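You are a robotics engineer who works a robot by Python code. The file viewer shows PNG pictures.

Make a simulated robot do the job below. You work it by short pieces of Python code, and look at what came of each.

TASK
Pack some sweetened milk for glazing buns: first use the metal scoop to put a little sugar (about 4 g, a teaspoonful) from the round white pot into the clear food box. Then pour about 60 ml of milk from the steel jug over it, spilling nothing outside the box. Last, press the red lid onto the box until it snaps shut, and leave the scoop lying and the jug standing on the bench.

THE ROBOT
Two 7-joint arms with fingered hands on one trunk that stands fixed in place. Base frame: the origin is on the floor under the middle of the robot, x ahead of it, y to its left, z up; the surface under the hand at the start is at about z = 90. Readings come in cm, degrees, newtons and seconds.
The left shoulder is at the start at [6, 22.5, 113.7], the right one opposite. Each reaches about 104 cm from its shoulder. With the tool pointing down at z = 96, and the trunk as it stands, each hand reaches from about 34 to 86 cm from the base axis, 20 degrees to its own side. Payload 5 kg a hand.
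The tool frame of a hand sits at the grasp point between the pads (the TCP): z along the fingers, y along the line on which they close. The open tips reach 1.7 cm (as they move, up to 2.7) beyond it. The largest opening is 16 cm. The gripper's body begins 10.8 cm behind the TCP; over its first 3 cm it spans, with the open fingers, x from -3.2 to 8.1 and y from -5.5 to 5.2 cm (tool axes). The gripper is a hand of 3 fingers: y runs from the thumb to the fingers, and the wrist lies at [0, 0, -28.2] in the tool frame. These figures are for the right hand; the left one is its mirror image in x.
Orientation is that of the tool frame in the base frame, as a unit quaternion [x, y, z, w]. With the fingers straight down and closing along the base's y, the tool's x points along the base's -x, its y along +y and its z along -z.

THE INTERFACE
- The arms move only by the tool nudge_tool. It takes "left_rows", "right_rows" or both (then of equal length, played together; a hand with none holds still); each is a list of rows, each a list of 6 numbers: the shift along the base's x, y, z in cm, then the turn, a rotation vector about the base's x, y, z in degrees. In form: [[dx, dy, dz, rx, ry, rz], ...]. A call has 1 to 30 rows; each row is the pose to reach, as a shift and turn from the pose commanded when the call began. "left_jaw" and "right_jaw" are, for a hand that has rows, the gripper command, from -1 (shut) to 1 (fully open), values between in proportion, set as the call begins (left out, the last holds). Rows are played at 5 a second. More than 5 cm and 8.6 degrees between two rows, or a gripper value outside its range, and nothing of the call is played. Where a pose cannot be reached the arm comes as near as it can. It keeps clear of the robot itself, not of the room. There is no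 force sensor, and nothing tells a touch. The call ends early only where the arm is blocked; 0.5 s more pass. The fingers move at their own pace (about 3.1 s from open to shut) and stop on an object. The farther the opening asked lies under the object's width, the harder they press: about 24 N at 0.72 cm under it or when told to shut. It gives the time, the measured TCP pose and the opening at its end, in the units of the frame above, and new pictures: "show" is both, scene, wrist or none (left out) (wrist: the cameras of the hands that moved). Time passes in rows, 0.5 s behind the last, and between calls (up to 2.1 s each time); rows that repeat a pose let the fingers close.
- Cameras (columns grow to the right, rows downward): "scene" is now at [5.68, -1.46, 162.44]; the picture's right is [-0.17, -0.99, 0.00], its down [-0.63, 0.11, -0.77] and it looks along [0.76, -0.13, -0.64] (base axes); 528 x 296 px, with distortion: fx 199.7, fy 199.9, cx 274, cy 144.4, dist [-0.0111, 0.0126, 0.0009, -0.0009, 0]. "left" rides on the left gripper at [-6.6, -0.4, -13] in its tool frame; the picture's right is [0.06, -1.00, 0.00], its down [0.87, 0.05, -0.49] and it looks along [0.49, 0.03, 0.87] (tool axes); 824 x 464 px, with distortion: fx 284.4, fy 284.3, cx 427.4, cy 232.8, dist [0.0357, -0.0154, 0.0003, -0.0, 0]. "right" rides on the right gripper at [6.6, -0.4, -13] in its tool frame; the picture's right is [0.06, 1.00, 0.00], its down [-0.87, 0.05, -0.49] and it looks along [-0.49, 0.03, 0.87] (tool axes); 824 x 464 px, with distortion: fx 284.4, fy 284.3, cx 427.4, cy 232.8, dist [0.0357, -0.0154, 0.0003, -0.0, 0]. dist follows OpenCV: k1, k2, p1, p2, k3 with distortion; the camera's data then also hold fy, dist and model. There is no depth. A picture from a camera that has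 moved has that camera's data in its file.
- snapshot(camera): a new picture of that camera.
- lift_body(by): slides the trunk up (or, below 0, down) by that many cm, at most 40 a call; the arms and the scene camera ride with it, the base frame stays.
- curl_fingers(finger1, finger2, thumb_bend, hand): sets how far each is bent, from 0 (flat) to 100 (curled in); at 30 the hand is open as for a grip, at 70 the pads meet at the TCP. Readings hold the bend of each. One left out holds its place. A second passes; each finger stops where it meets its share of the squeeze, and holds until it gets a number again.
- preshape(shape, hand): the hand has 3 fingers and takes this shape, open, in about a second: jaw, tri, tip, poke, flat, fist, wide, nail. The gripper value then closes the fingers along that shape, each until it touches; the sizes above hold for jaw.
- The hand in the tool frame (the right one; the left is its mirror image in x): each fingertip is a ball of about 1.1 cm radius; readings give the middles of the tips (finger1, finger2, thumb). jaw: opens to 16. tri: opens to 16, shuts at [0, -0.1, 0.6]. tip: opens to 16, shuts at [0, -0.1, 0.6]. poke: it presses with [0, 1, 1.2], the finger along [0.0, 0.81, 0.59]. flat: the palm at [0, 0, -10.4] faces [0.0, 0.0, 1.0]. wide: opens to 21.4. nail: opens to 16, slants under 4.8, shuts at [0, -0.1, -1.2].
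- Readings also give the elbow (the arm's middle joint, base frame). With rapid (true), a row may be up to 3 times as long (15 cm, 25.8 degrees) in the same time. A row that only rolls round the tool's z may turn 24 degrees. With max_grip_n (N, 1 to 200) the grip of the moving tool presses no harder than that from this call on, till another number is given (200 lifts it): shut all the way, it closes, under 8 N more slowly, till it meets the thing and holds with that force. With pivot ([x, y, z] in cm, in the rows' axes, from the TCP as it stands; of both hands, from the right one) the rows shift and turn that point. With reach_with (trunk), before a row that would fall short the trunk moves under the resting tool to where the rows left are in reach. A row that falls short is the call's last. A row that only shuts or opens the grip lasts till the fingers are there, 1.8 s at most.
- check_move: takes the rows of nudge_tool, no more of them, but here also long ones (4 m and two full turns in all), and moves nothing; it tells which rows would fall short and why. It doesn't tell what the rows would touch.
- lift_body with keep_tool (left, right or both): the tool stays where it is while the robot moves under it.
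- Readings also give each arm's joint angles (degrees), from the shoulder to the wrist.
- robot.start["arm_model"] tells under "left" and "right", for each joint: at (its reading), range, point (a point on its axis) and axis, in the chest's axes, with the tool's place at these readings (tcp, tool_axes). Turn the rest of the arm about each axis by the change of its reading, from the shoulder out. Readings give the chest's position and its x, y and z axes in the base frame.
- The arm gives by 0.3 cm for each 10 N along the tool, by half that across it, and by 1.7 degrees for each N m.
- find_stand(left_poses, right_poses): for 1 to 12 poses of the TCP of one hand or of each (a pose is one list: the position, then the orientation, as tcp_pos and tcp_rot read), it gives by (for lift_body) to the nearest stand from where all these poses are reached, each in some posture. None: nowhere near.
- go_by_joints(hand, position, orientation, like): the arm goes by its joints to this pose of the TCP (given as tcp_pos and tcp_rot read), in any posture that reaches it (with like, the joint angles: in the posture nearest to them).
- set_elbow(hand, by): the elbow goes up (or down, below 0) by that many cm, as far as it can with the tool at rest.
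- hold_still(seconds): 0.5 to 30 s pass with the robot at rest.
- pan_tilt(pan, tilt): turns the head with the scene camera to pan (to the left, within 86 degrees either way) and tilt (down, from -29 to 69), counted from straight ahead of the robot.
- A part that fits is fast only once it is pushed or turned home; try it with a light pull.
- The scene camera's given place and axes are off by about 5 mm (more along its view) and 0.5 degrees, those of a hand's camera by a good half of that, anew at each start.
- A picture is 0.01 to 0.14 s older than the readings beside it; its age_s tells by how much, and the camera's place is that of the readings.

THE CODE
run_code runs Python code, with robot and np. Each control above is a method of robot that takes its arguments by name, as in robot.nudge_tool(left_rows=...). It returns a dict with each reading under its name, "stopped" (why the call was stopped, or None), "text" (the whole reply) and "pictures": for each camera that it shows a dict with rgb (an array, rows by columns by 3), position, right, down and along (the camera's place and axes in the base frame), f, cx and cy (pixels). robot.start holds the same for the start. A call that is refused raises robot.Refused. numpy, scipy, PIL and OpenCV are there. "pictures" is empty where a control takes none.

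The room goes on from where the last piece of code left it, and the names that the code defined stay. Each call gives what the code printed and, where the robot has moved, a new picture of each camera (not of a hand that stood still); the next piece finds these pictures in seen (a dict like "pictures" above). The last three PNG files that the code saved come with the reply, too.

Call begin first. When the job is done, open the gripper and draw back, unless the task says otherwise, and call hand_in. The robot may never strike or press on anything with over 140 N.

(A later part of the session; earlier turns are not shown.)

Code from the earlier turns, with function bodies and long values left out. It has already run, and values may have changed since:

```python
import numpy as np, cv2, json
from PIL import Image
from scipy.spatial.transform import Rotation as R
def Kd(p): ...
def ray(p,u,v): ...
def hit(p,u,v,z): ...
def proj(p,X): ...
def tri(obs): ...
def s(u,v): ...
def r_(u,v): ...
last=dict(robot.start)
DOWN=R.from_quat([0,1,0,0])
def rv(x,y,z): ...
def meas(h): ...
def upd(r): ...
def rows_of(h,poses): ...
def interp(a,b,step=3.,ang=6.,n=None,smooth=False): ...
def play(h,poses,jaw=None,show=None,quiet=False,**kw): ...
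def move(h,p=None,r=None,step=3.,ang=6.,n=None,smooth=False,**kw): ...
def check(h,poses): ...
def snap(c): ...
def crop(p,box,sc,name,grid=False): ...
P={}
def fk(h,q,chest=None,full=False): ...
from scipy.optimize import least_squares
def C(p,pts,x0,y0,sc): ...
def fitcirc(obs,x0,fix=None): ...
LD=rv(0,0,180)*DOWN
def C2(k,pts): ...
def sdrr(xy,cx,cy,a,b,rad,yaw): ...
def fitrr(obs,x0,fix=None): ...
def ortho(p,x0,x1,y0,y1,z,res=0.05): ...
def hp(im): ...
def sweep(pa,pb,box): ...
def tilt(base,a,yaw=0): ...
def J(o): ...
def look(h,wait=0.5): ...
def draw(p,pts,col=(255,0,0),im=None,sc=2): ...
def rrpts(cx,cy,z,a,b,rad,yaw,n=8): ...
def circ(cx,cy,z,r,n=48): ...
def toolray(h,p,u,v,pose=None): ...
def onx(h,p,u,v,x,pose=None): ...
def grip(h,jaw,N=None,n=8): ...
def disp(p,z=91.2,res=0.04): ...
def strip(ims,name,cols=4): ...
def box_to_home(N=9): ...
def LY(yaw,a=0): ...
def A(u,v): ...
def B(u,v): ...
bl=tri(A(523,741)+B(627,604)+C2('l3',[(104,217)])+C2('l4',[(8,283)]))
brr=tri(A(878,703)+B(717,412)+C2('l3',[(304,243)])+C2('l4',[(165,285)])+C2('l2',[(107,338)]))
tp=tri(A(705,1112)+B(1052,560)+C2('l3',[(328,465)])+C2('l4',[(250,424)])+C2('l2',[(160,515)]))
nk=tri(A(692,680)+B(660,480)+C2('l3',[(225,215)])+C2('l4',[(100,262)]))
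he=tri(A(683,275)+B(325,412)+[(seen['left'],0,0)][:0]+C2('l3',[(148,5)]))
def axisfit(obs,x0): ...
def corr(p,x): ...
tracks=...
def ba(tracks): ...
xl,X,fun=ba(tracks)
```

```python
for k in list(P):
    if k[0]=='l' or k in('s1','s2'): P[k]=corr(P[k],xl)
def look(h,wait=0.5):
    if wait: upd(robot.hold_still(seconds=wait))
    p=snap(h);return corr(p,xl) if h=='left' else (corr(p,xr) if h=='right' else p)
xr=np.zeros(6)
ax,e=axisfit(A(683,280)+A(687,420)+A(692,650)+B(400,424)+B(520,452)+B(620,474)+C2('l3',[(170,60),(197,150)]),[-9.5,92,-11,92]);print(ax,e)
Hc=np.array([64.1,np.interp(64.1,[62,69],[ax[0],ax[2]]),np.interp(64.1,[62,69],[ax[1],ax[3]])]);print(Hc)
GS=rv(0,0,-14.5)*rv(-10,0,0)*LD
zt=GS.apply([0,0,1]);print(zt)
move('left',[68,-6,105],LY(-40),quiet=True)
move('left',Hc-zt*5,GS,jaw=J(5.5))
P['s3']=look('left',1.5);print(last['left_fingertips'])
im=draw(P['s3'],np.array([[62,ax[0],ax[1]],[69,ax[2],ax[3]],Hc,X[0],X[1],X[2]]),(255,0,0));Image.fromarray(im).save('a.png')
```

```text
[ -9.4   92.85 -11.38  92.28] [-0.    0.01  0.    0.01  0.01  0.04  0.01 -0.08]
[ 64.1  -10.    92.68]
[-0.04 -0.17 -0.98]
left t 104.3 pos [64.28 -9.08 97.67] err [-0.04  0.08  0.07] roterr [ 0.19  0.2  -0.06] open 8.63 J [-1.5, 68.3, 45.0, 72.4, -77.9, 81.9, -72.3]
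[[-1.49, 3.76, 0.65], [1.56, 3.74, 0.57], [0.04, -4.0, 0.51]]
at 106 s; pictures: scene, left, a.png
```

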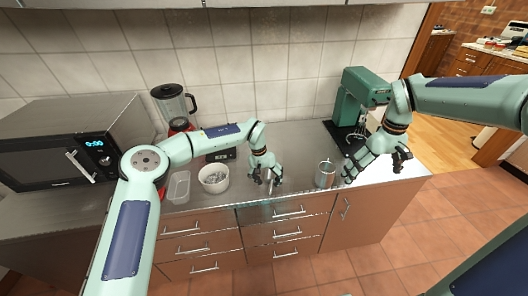

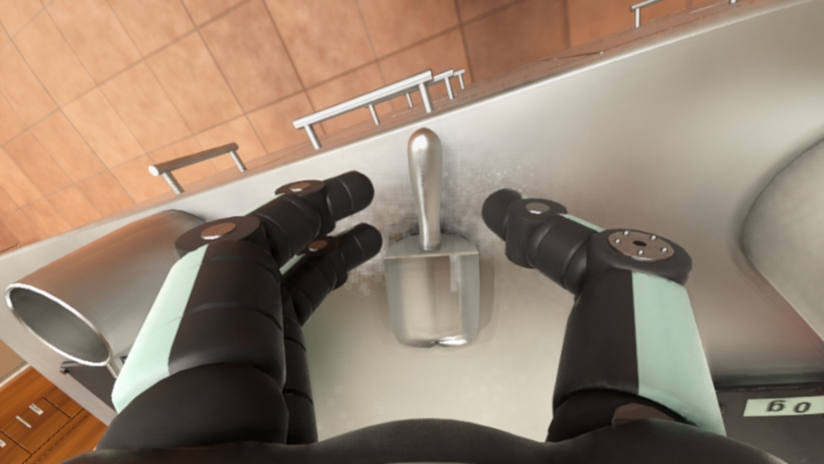

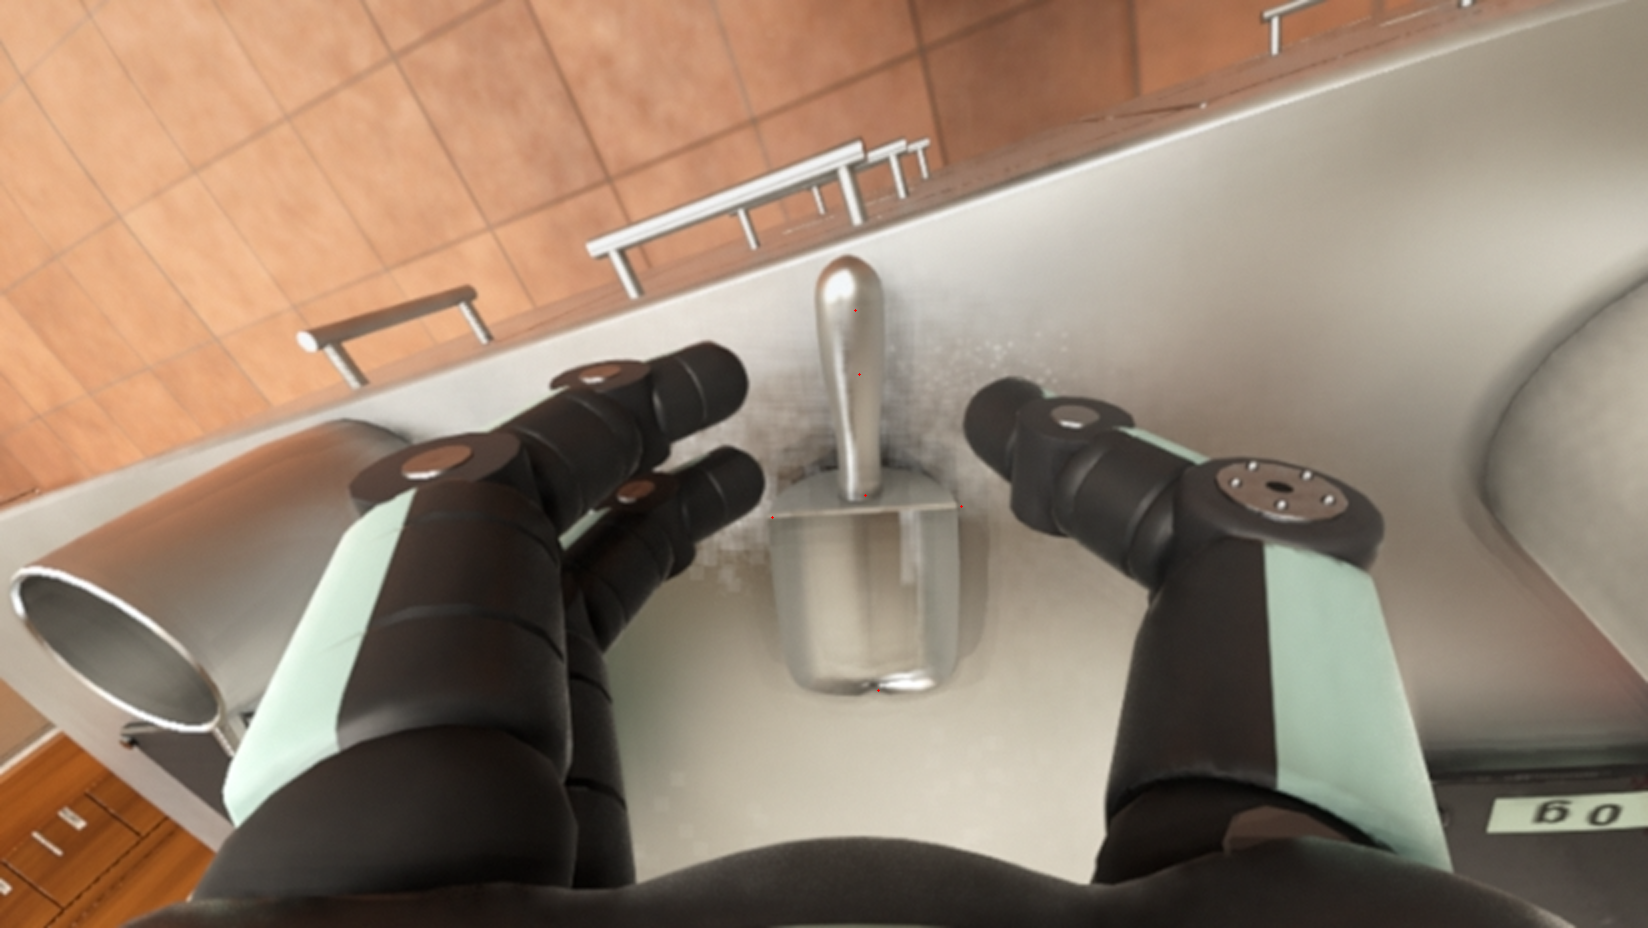

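```python
GP=Hc-zt*0.25+np.array([0,-0.12,0])
move('left',GP,GS,step=1.2)
P['s4']=look('left')
grip('left',-1,30,n=6)
P['s5']=look('left')
move('left',GP+[0,0,4],step=1.0)
P['s6']=look('left');print(last['left_fingertips'],last['left_opening'])
strip([cv2.resize(P[k]['rgb'][80:430,280:600],None,fx=1.7,fy=1.7,interpolation=cv2.INTER_CUBIC) for k in('s4','s5','s6')],'a.png')
```

```text
left t 107.0 pos [ 64.02 -10.14  92.97] err [-0.09 -0.07  0.05] roterr [ 0.19  0.19 -0.17] open 5.54 J [-0.9, 73.1, 44.7, 72.3, -80.7, 78.2, -69.4]
left t 110.5 pos [ 64.02 -10.14  92.96] err [-0.09 -0.07  0.04] roterr [ 0.19  0.19 -0.17] open 1.67 J [-0.9, 73.1, 44.7, 72.4, -80.6, 78.2, -69.4]
[[-1.49, 1.93, 0.63], [1.44, 1.62, 0.62], [0.0, -1.89, 0.38]] [66.0, 67.0, 66.0]
left t 112.2 pos [ 63.94 -10.31  96.96] err [-0.17 -0.24  0.04] roterr [ 0.2   0.31 -0.18] open 1.67 J [-2.3, 69.8, 45.0, 71.7, -78.6, 81.5, -71.4]
[[-1.49, 1.93, 0.63], [1.44, 1.62, 0.62], [0.0, -1.89, 0.38]] 1.67
at 113 s; pictures: scene, left, a.png
```

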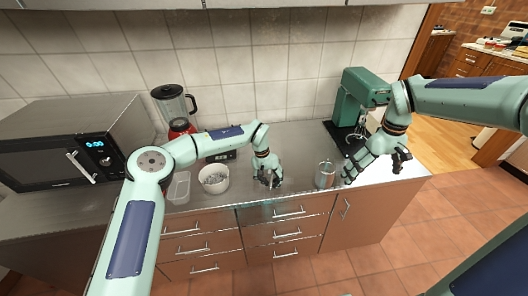

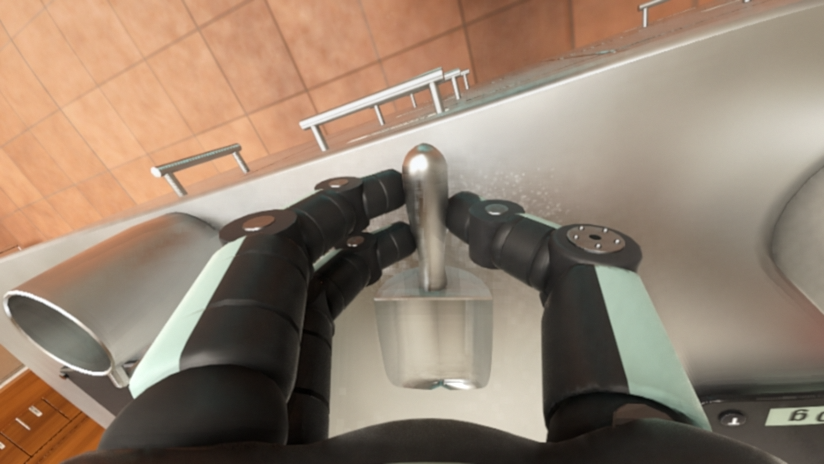

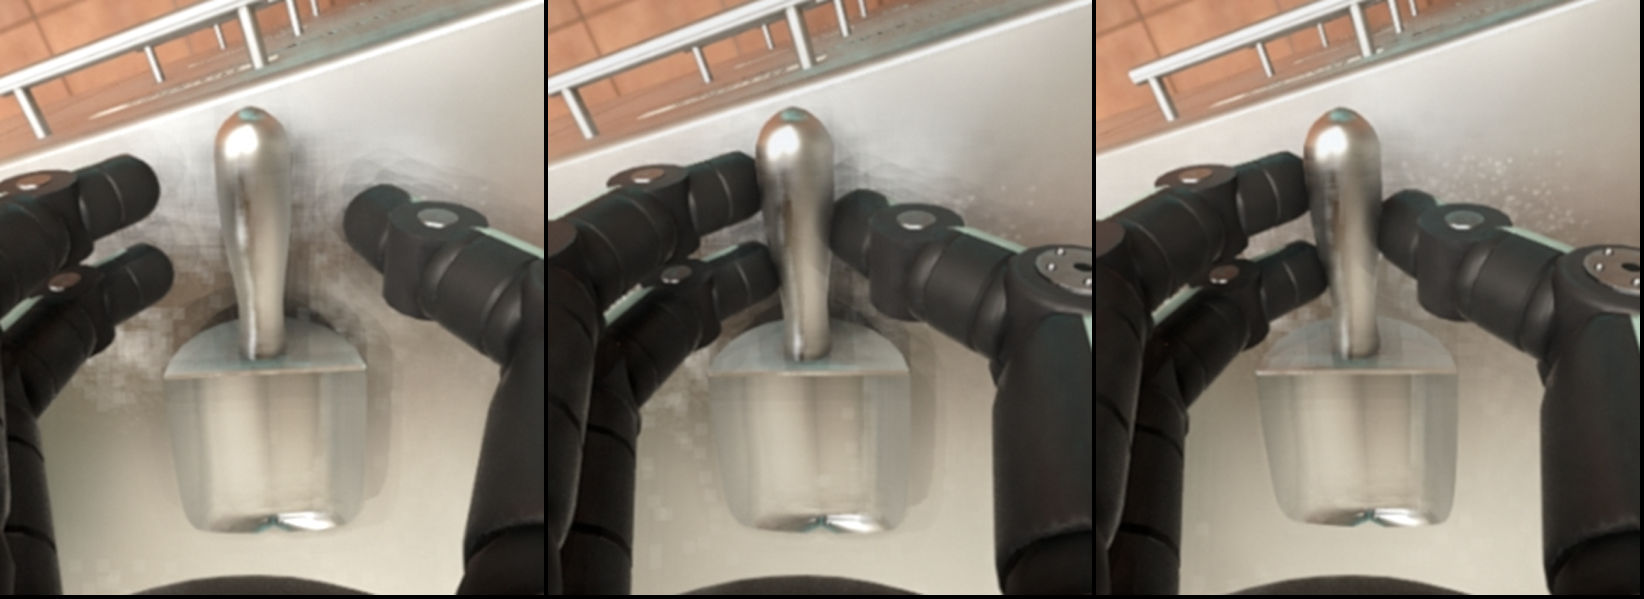

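```python
pr=C2('l3',[(835,104),(652,280),(1023,285),(838,480),(700,165),(975,165),(700,415),(975,415)])+C2('l2',[(342,350),(380,275),(470,255),(570,290),(650,370),(668,440),(640,512),(580,541)])+C2('l1',[(123,400),(180,328),(280,340),(180,510),(250,560)])+C2('l5',[(420,343),(318,368),(686,405),(520,350)])+C2('l4',[(446,320),(560,245),(748,390),(650,465)])
print('pot rim',fitcirc(pr,[72,16,99,7]))
ps=C2('l3',[(845,140),(717,275),(972,275),(843,407),(752,180),(935,180),(755,365),(935,365)])+C2('l2',[(457,320),(490,270),(600,470),(650,450)])+C2('l1',[(268,380),(290,440),(325,470)])+C2('l4',[(523,290),(570,360),(650,388),(720,370)])
print('sugar',fitcirc(ps,[72,16,93,6]))
print('potbase',fitcirc(C2('l5',[(450,152),(390,168),(560,172),(640,212)])+C2('l4',[(610,180),(690,205),(735,255)])+C2('l2',[(620,265),(680,325),(693,360)]),[73,15,90,6],{2:90}))
# scoop frame at the time of picture s1 (on the bench)
RS=rv(0,0,-14.5)*rv(-10,0,0)
axc=(X[0]+X[1])/2
def oncyl(p,u,v,r=3.47):
    o=RS.inv().apply(np.array(p['position'])-axc);d=RS.inv().apply(ray(p,u,v))
    a=d[1]**2+d[2]**2;b=2*(o[1]*d[1]+o[2]*d[2]);c=o[1]**2+o[2]**2-r*r
    D=b*b-4*a*c
    return None if D<0 else o+d*(-b+np.sqrt(D))/(2*a)
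for uv in [(540,1020),(552,1075),(580,1108),(630,1118),(700,1117),(770,1105),(830,1078),(862,1030),(878,950)]: print(uv,oncyl(*A(*uv)[0]))
for uv in [(700,625),(800,655),(880,665),(940,652),(1000,618),(1050,565),(1082,515)]: print(uv,oncyl(*B(*uv)[0]))
print('tip in scoop frame',RS.inv().apply(X[2]-axc),'tcp',RS.inv().apply(np.array([64.02,-10.14,92.96])-axc))
move('left',[64,-8,106],GS,step=2,quiet=True)
move('left',[70,-4,110],LY(90),step=2,ang=6)
move('right',[52,8,104],tilt(DOWN,35))
P['r11']=look('right');P['s7']=look('left',0)
crop(P['r11'],(150,100,650,400),3,'a.png')
```

```text
pot rim (array([73.09, 15.27, 98.12,  6.86]), np.float64(0.10574385775327615))
sugar (array([73.17, 15.3 , 92.32,  5.84]), np.float64(0.10846628483434122))
potbase (array([73.18, 15.33, 90.  ,  6.  ]), np.float64(0.06347959731276093))
(540, 1020) None
(552, 1075) None
(580, 1108) [10.89 -3.27 -1.15]
(630, 1118) [13.23 -2.01 -2.83]
(700, 1117) [14.27 -0.03 -3.47]
(770, 1105) [13.65  1.87 -2.92]
(830, 1078) [11.5   3.15 -1.46]
(862, 1030) [8.62 3.47 0.01]
(878, 950) None
(700, 625) [ 2.11 -3.47  0.17]
(800, 655) [ 5.19 -3.44  0.49]
(880, 665) [ 7.96 -3.47  0.16]
(940, 652) [10.31 -3.36 -0.86]
(1000, 618) [12.58 -2.57 -2.33]
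(1050, 565) [13.64 -0.59 -3.42]
(1082, 515) [12.53  2.24 -2.65]
tip in scoop frame [13.2   0.03 -2.88] tcp [-5.11 -0.19 -0.54]
left t 118.2 pos [ 69.86  -4.03 110.11] err [-0.14 -0.03  0.11] roterr [ 0.08 -0.24 -0.16] open 1.67 J [-14.4, 62.3, 30.3, 50.8, -75.9, 103.1, 9.3]
right t 122.2 pos [ 51.92   8.12 104.05] err [-0.08  0.12  0.05] roterr [-0.11 -0.02 -0.03] open 16.01 J [-24.0, 42.7, 27.7, 122.5, -109.3, 64.3, 11.3]
at 123 s; pictures: scene, right, left, a.png
```

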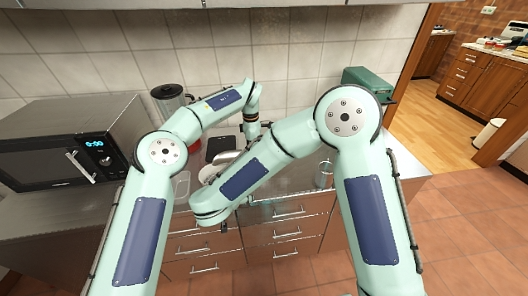

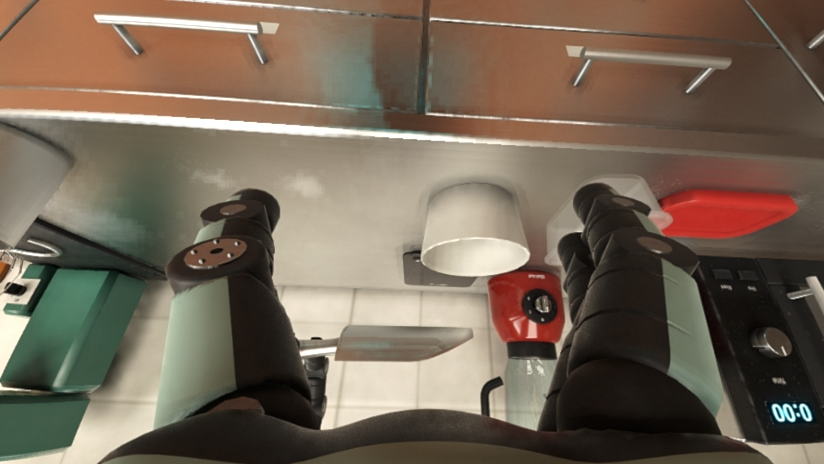

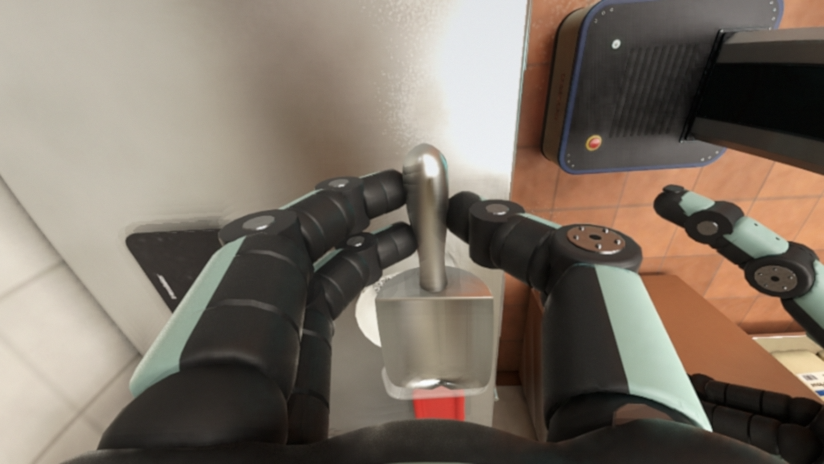

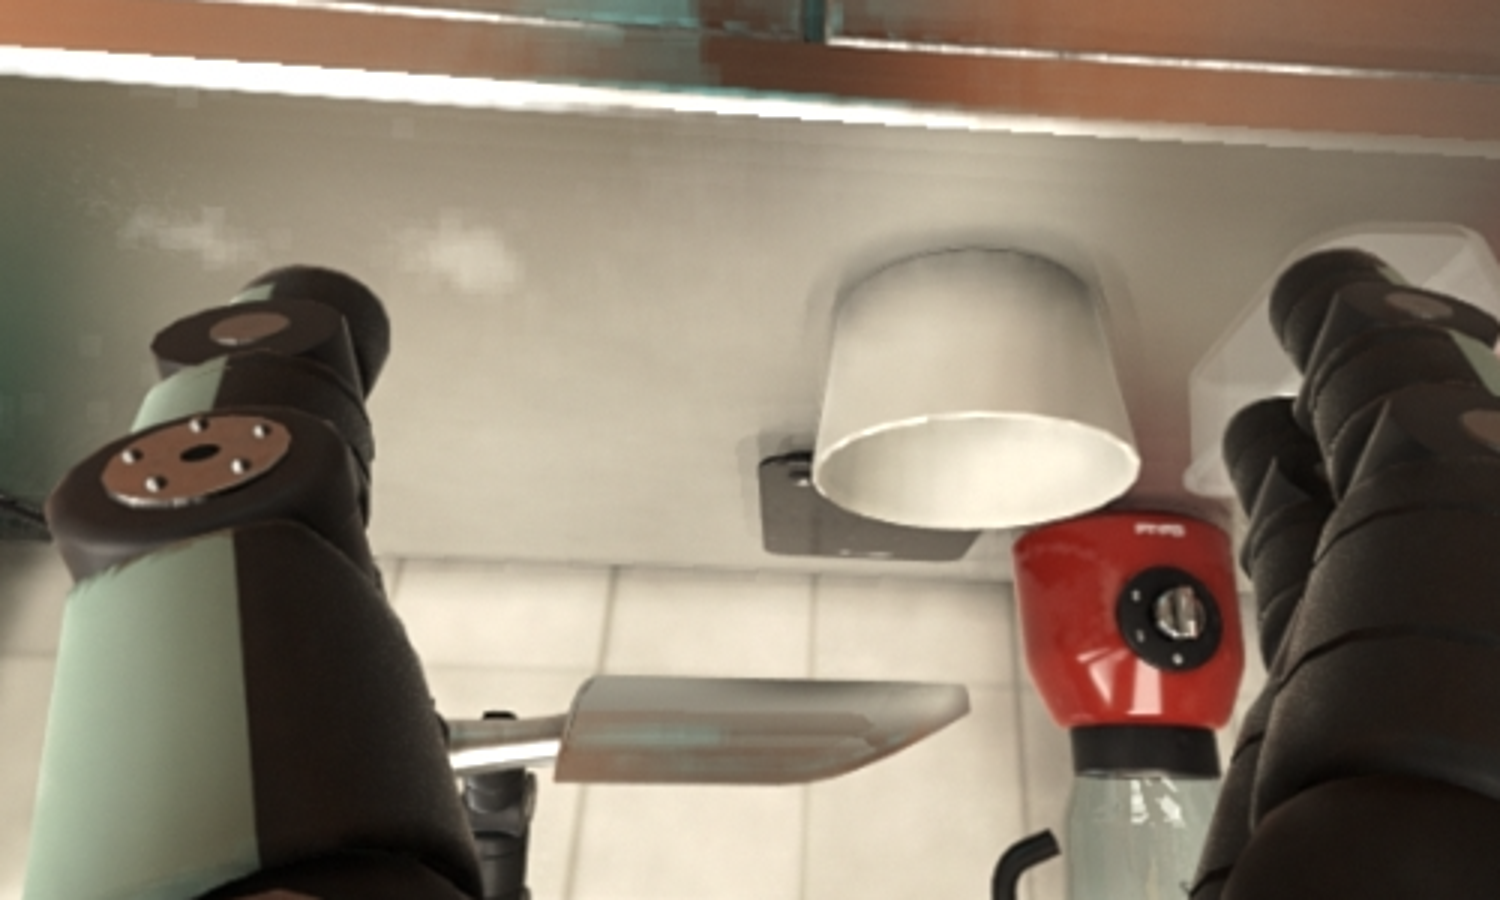

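```python
def hitx(p,u,v,x):
    r=ray(p,u,v);o=np.array(p['position']);return o+r*(x-o[0])/r[0]
def D(u,v): return C(P['r11'],[(u,v)],150,100,3)[0]
for n,uv,x in [('floor back',(600,675),69.9),('floor mid',(780,679),69.9),('floor front',(950,684),69.9),('lip',(969,705),69.9),('wall back',(554,781),66.45),('wall front',(810,783),66.45)]: print(n,hitx(*D(*uv),x))
print(fitcirc([D(*uv) for uv in[(812,478),(975,413),(1140,465),(975,529),(870,430),(1090,425),(870,515),(1090,510)]],[73,15,98,6.8],{3:6.9}))
print(meas('left')[0])
# scoop model in frame: origin under the tip, e1 forward, e3 up
LEN=13.2
def hs(s_): return np.where(s_>5.2,3.47,0.65+(3.47-0.65)*np.clip(s_/5.2,0,1)**0.9)
pts=[]
for s_ in np.linspace(0,LEN,45):
    h=float(hs(np.array(s_)));am=np.arccos(1-h/3.47)
    for a in np.linspace(-am,am,13): pts.append([-s_,3.47*np.sin(a),max(3.47*(1-np.cos(a)),0.6*max(0,1-s_/0.7)**2)])
for s_ in np.linspace(LEN,LEN+9,10): pts.append([-s_,0,1.3+0.07*(s_-LEN)])
SM=np.array(pts)
POT=np.array([73.13,15.3])
def clear(tip,th,psi=90):
    W=(rv(0,0,psi)*rv(0,th,0)).apply(SM)+tip
    r=np.linalg.norm(W[:,:2]-POT,axis=1);z=W[:,2]
    a=np.array([5.7,90.4]);b=np.array([6.65,98.15]);q=np.c_[r,z];t=np.clip((q-a)@(b-a)/((b-a)@(b-a)),0,1)
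    d=np.linalg.norm(q-(a+t[:,None]*(b-a)),axis=1)
    ins=(z<98.15)&(r>5.7+(z-90.4)*0.95/7.75)
    d=np.where(ins,-d,d);return d.min(),z.min()
for z in (91,92,93,94,95,96,97,98):
    o=[]
    for dy in (-2,0,2,3.5,4.5,5):
        ths=[th for th in np.arange(0,70,1.) if clear(np.array([POT[0],POT[1]+dy,z]),th)[0]>0.35]
        o.append((dy,(min(ths),max(ths)) if ths else None))
    print(z,[(a,None if b is None else (int(b[0]),int(b[1]))) for a,b in o])
```

```text
floor back [ 69.9    1.19 107.22]
floor mid [ 69.9    7.33 107.11]
floor front [ 69.9   13.23 107.01]
lip [ 69.9   13.87 107.67]
wall back [ 66.45   1.08 110.59]
wall front [ 66.45   8.43 110.39]
(array([73.37, 15.02, 98.15,  6.9 ]), np.float64(0.10293477854510726))
[ 69.93  -4.08 110.09]
91 [(-2, (60, 69)), (0, (49, 69)), (2, (42, 69)), (3.5, (37, 69)), (4.5, (35, 52)), (5, None)]
92 [(-2, (56, 69)), (0, (45, 69)), (2, (38, 69)), (3.5, (33, 69)), (4.5, (31, 57)), (5, None)]
93 [(-2, (51, 69)), (0, (41, 69)), (2, (33, 69)), (3.5, (29, 69)), (4.5, (27, 61)), (5, (26, 34))]
94 [(-2, (45, 69)), (0, (35, 69)), (2, (28, 69)), (3.5, (24, 69)), (4.5, (23, 63)), (5, (22, 46))]
95 [(-2, (38, 69)), (0, (28, 69)), (2, (23, 69)), (3.5, (20, 69)), (4.5, (18, 66)), (5, (17, 54))]
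96 [(-2, (29, 69)), (0, (21, 69)), (2, (17, 69)), (3.5, (14, 69)), (4.5, (13, 69)), (5, (13, 59))]
97 [(-2, (19, 69)), (0, (13, 69)), (2, (10, 69)), (3.5, (9, 69)), (4.5, (8, 69)), (5, (8, 66))]
98 [(-2, (6, 69)), (0, (5, 69)), (2, (4, 69)), (3.5, (3, 69)), (4.5, (3, 69)), (5, (3, 69))]
at 123 s; pictures: none, as the robot has not moved
```

```python
TIP=np.array([18.25,0.2,-3.15])
def spose(tip,th,psi=90,roll=0):
    Rb=rv(0,0,psi)*rv(0,th-1,0)*rv(roll,0,0)
    return np.array(tip,float)-Rb.apply(TIP),Rb*LD
def spath(way,step=0.4,ang=1.5):
    out=[]
    for a,b in zip(way[:-1],way[1:]):
        a=np.array(a,float);b=np.array(b,float)
        n=max(1,int(np.ceil(max(np.linalg.norm(b[:3]-a[:3])/step,abs(b[3]-a[3])/ang))))
        for t in np.arange(1,n+1)/n:
            w=a+(b-a)*t;out.append(spose(w[:3],w[3]))
    return out
def pw(dy,z,th): return [POT[0],POT[1]+dy,z,th]
DIG=[pw(0.5,93.2,50),pw(1.2,91.2,47),pw(3,91.1,41),pw(4.4,91.4,36),pw(4.6,92.3,31),pw(4.8,93.3,27),pw(4.9,94.3,23),pw(4.9,95.3,18),pw(4.9,96.3,13),pw(4.6,97.3,8),pw(4,98.7,2),pw(3,100,0)]
print([np.round(clear(np.array(w[:3]),w[3]),2) for w in DIG])
check('left',[spose(w[:3],w[3]) for w in [pw(0,104,10),pw(0.5,100,50)]+DIG])
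move('left',*spose(pw(0,104,10)[:3],10),quiet=True)
play('left',spath([pw(0,104,10),pw(0.5,100,50),pw(0.5,93.2,50)],1.2,5))
P['r12']=look('right');P['s8']=look('left',0)
def both(pr,pl,rb=(330,130,630,400),lb=(300,220,570,450)):
    a=np.array(crop(pr,rb,3,'t.png'))[::-1,::-1];b=np.array(crop(pl,lb,3.5,'t.png'))[::-1,::-1]
    import os;os.remove('t.png');strip([a,b],'a.png')
both(P['r12'],P['s8'])
```

```text
[array([ 2.3 , 93.56]), array([ 1.  , 91.55]), array([ 1.01, 91.44]), array([ 0.69, 91.73]), array([ 0.66, 92.62]), array([ 0.64, 93.58]), array([ 0.71, 94.55]), array([ 0.87, 95.5 ]), array([ 0.8 , 96.45]), array([ 0.74, 97.4 ]), array([ 0.93, 98.73]), array([  1.85, 100.  ])]
every row is in reach
left fingertips at the last pose, as now bent (base frame): [[75.1, -1.5, 102.2], [74.9, 1.5, 102.3], [71.3, 0.0, 102.5]]
left t 126.9 pos [ 73.34   6.27 109.18] err [0.01 0.07 0.14] roterr [0.04 0.03 0.07] open 1.69 J [27.5, 64.6, 59.3, 64.8, -46.4, 77.6, -5.7]
at 127 s; pictures: scene, left, a.png
```

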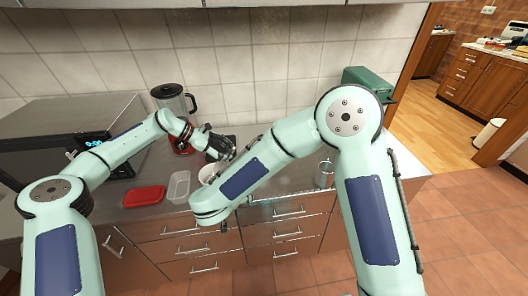

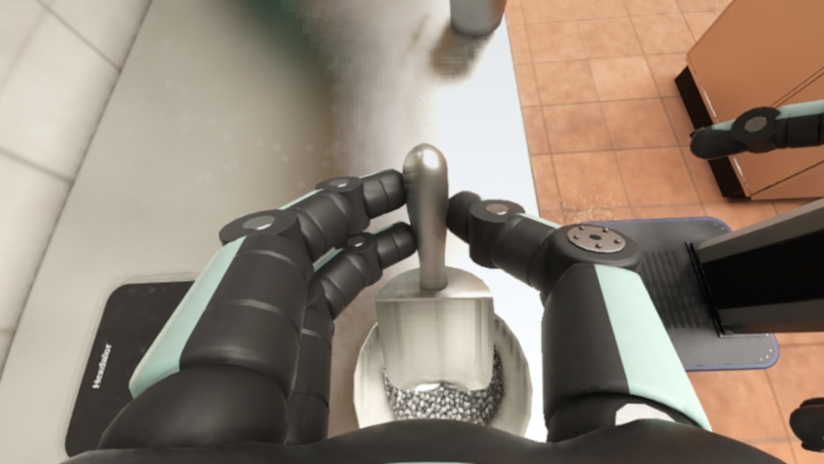

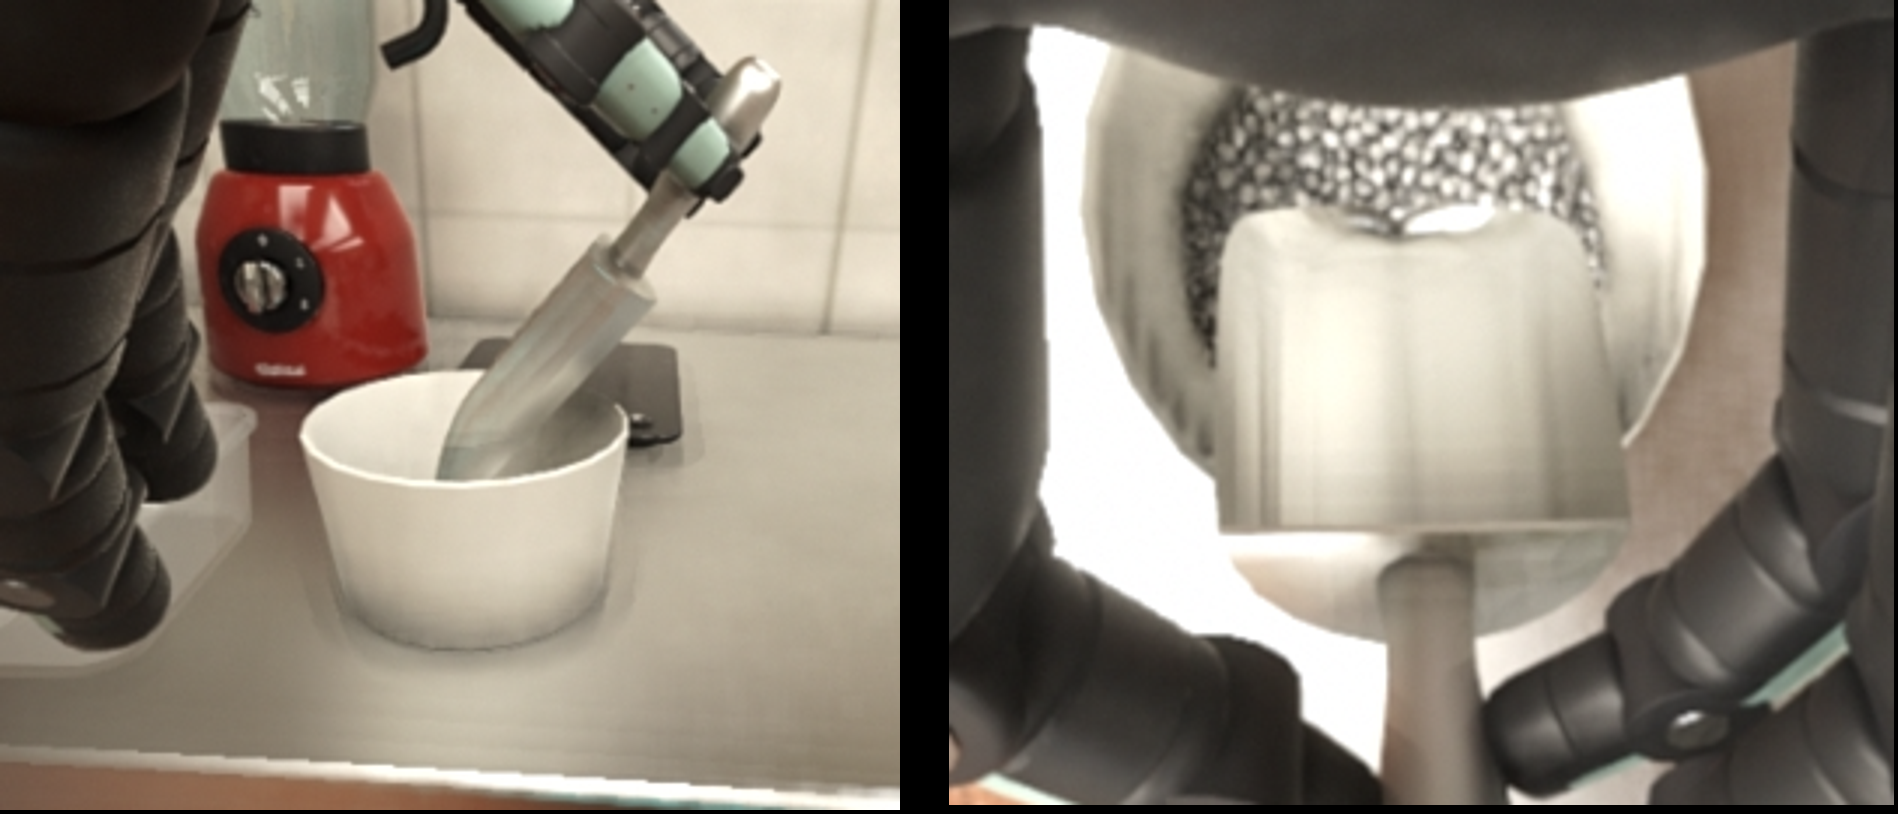

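```python
def lc(p,b=(340,280,540,440),sc=4): return cv2.resize(p['rgb'][b[1]:b[3],b[0]:b[2]],None,fx=sc,fy=sc,interpolation=cv2.INTER_CUBIC)[::-1,::-1]
ims=[]
play('left',spath(DIG[:2],0.35));ims.append(lc(look('left')))
play('left',spath(DIG[1:3],0.35));ims.append(lc(look('left')))
play('left',spath(DIG[2:4],0.3));ims.append(lc(look('left')))
P['r13']=look('right',0)
ims.append(lc(P['r13'],(380,160,580,320)))
strip(ims,'a.png',2)
```

```text
left t 129.1 pos [ 73.26   6.05 106.48] err [-0.07 -0.04 -0.04] roterr [-0.21  0.04 -0.11] open 1.63 J [27.3, 66.0, 58.9, 65.9, -49.9, 76.2, -3.6]
left t 131.3 pos [ 73.19   6.3  105.47] err [-0.14 -0.04  0.23] roterr [ 0.16 -0.26 -0.25] open 1.63 J [24.5, 64.1, 55.3, 66.4, -52.7, 76.2, -1.2]
left t 133.2 pos [ 73.27   6.37 104.4 ] err [-0.06 -0.19 -0.05] roterr [-0.08 -0.05 -0.15] open 1.61 J [21.7, 63.1, 52.2, 65.7, -55.2, 77.2, 0.3]
at 134 s; pictures: scene, left, a.png
```

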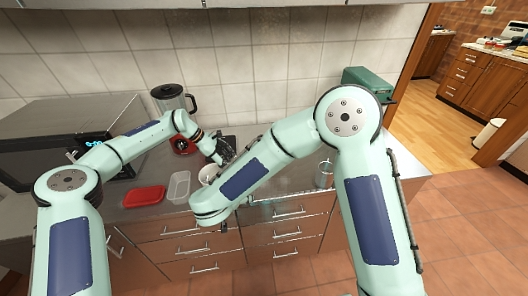

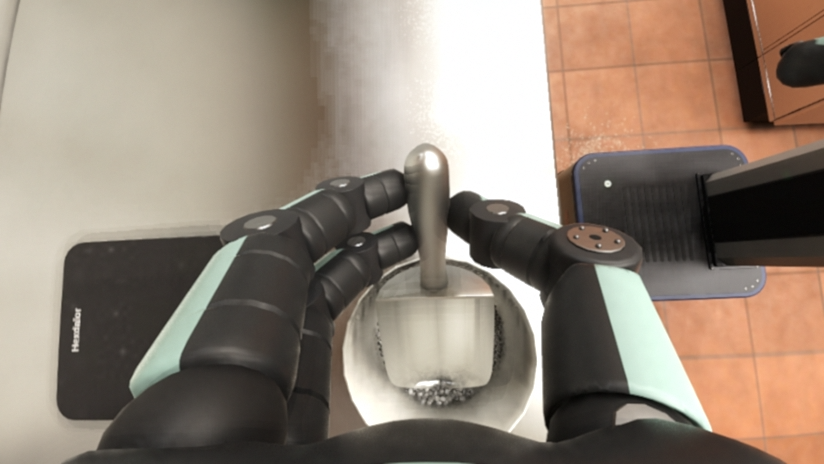

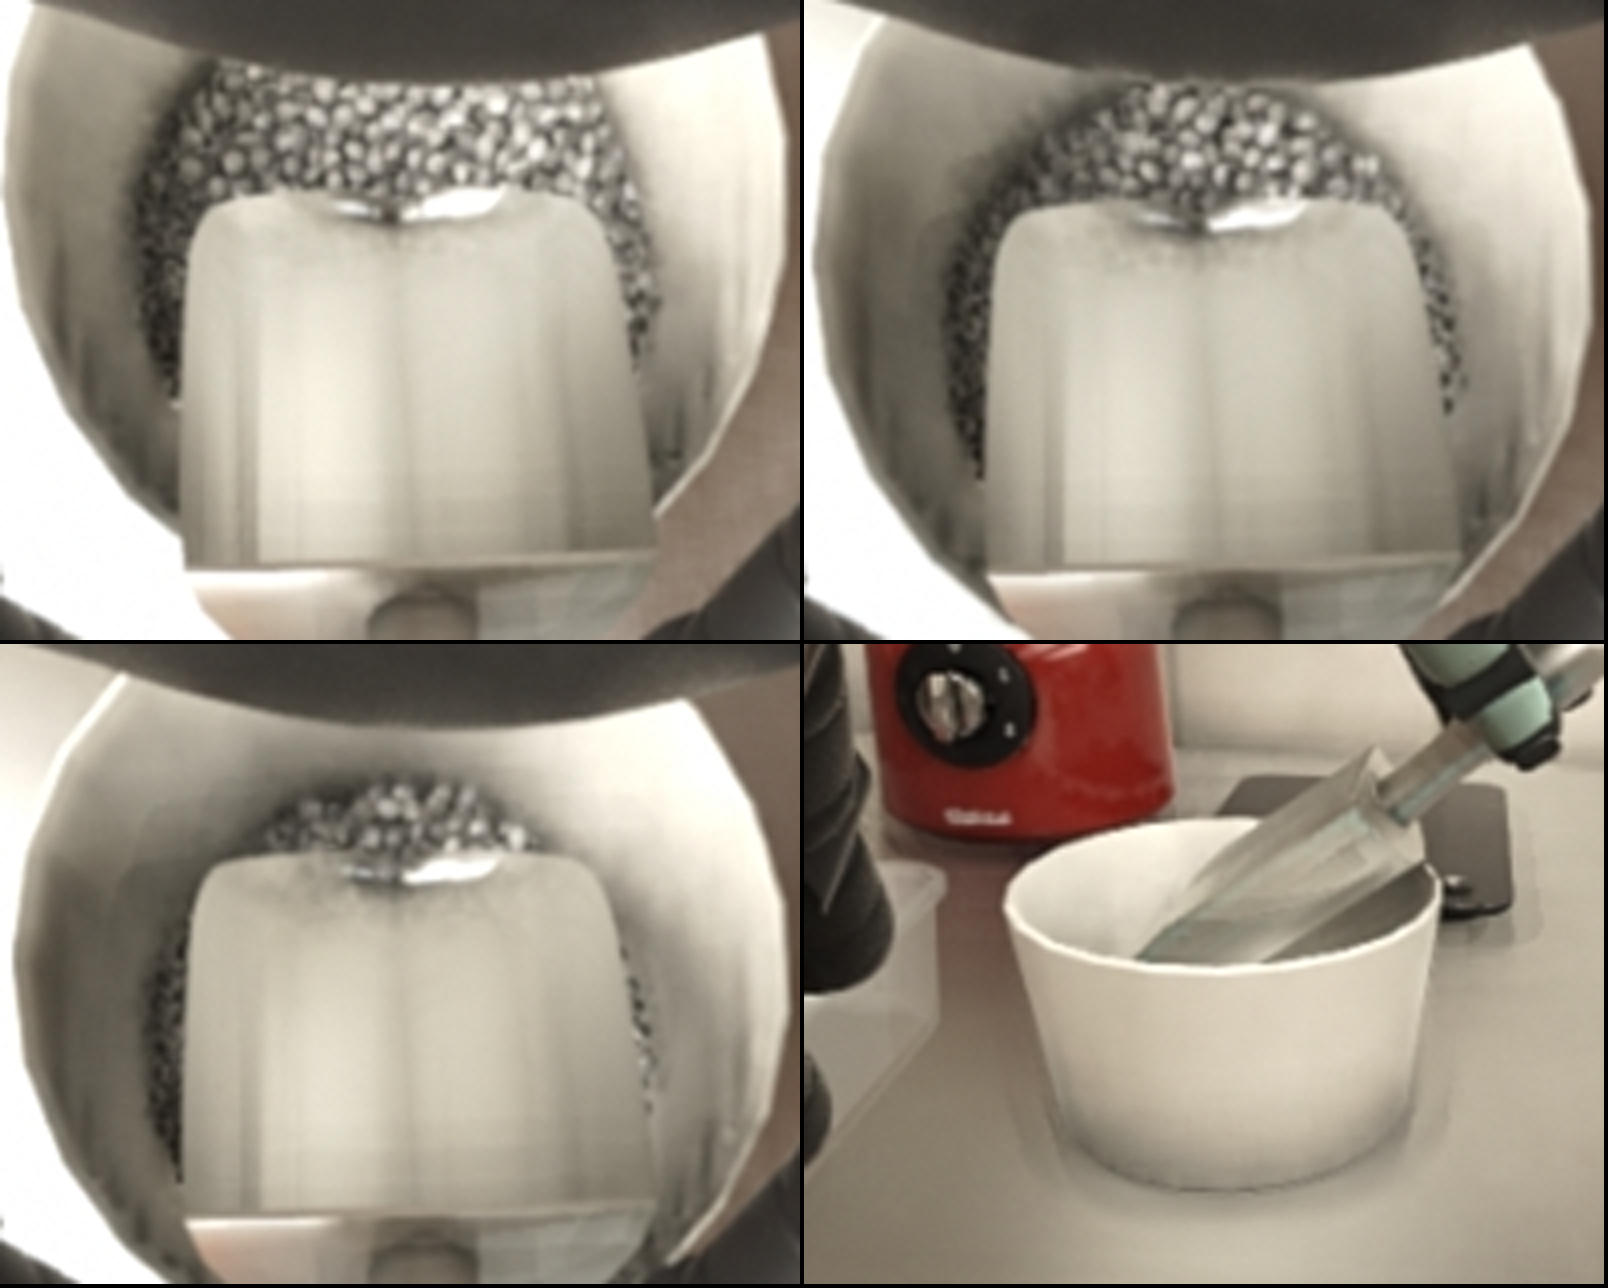

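```python
play('left',spath(DIG[3:7],0.3));ims=[lc(look('left'))]
play('left',spath(DIG[6:],0.4));ims.append(lc(look('left')))
play('left',spath([DIG[-1],pw(-9,104,0)],1.0))
move('right',[60,10,110],tilt(DOWN,10))
P['r14']=look('right')
strip(ims,'a.png',2);crop(P['r14'],(380,120,600,320),6,'b.png')
```

```text
left t 138.7 pos [ 73.23   4.35 104.15] err [-0.1  -0.11  0.09] roterr [ 0.14 -0.03 -0.16] open 1.61 J [10.9, 61.4, 43.8, 62.8, -61.9, 81.7, 6.0]
left t 144.0 pos [ 73.19  -0.12 102.95] err [-0.14 -0.12  0.12] roterr [-0.03  0.16 -0.08] open 1.63 J [-10.5, 67.3, 27.4, 48.8, -74.5, 97.2, 7.4]
left t 147.7 pos [ 73.23  -4.55 104.4 ] err [-0.1   7.45 -2.43] roterr [-0.03  0.16 -0.08] open 1.63 J [-7.7, 80.2, 65.8, 39.1, -121.4, 120.5, 1.7]
!! big error time: 147.7
left_tcp_pos: [73.23, -4.55, 104.4]
left_tcp_rot: [0.708, 0.707, 0.005, -0.007]
left_opening: 1.63
left_shape: jaw
left_bend: [66.0, 67.0, 66.0]
left_fingertips: [[-1.5, 1.81, 0.56], [1.59, 1.53, 0.44], [0.0, -1.92, 0.43]]
left_joint angles: [-7.7, 80.2, 65.8, 39.1, -121.4, 120.5, 1.7]
left_elbow: [45.21, 15.89, 127.82]
left hand out of reach, approached as far as the arm can: row 6 (row 6: the arm would meet the other arm; short by 0.9 cm and 0.0 degrees)
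right_tcp_pos: [51.95, 8.15, 104.09]
right_tcp_rot: [-0.001, 0.954, 0.0, 0.301]
right_opening: 16.01
right_shape: jaw
right_ben
right t 148.2 pos [ 52.18   8.13 104.33] err [-7.82 -1.87 -5.67] roterr [  0.21 -24.3    0.25] open 16.01 J [-22.7, 42.5, 28.6, 121.8, -108.2, 63.8, 9.3]
!! big error time: 148.2
left_tcp_pos: [73.23, -4.6, 104.39]
left_tcp_rot: [0.708, 0.707, 0.005, -0.007]
left_opening: 1.63
left_shape: jaw
left_bend: [66.0, 67.0, 66.0]
left_fingertips: [[-1.5, 1.81, 0.56], [1.59, 1.53, 0.44], [0.0, -1.92, 0.43]]
left_joint angles: [-7.6, 80.2, 65.8, 39.2, -121.4, 120.5, 1.7]
left_elbow: [44.66, 15.85, 127.41]
right_tcp_pos: [52.18, 8.13, 104.33]
right_tcp_rot: [-0.002, 0.956, 0.002, 0.295]
right_opening: 16.01
right_shape: jaw
right_bend: [30.0, 30.0, 30.0]
right_fingertips: [[1.47, 8.92, 0.51], [-1.5, 8.99, 0.58], [-0.06, -9.18, 0.52]]
right_joint angles: [-22.7, 42.5,
at 149 s; pictures: scene, right, left, a.png, b.png
```

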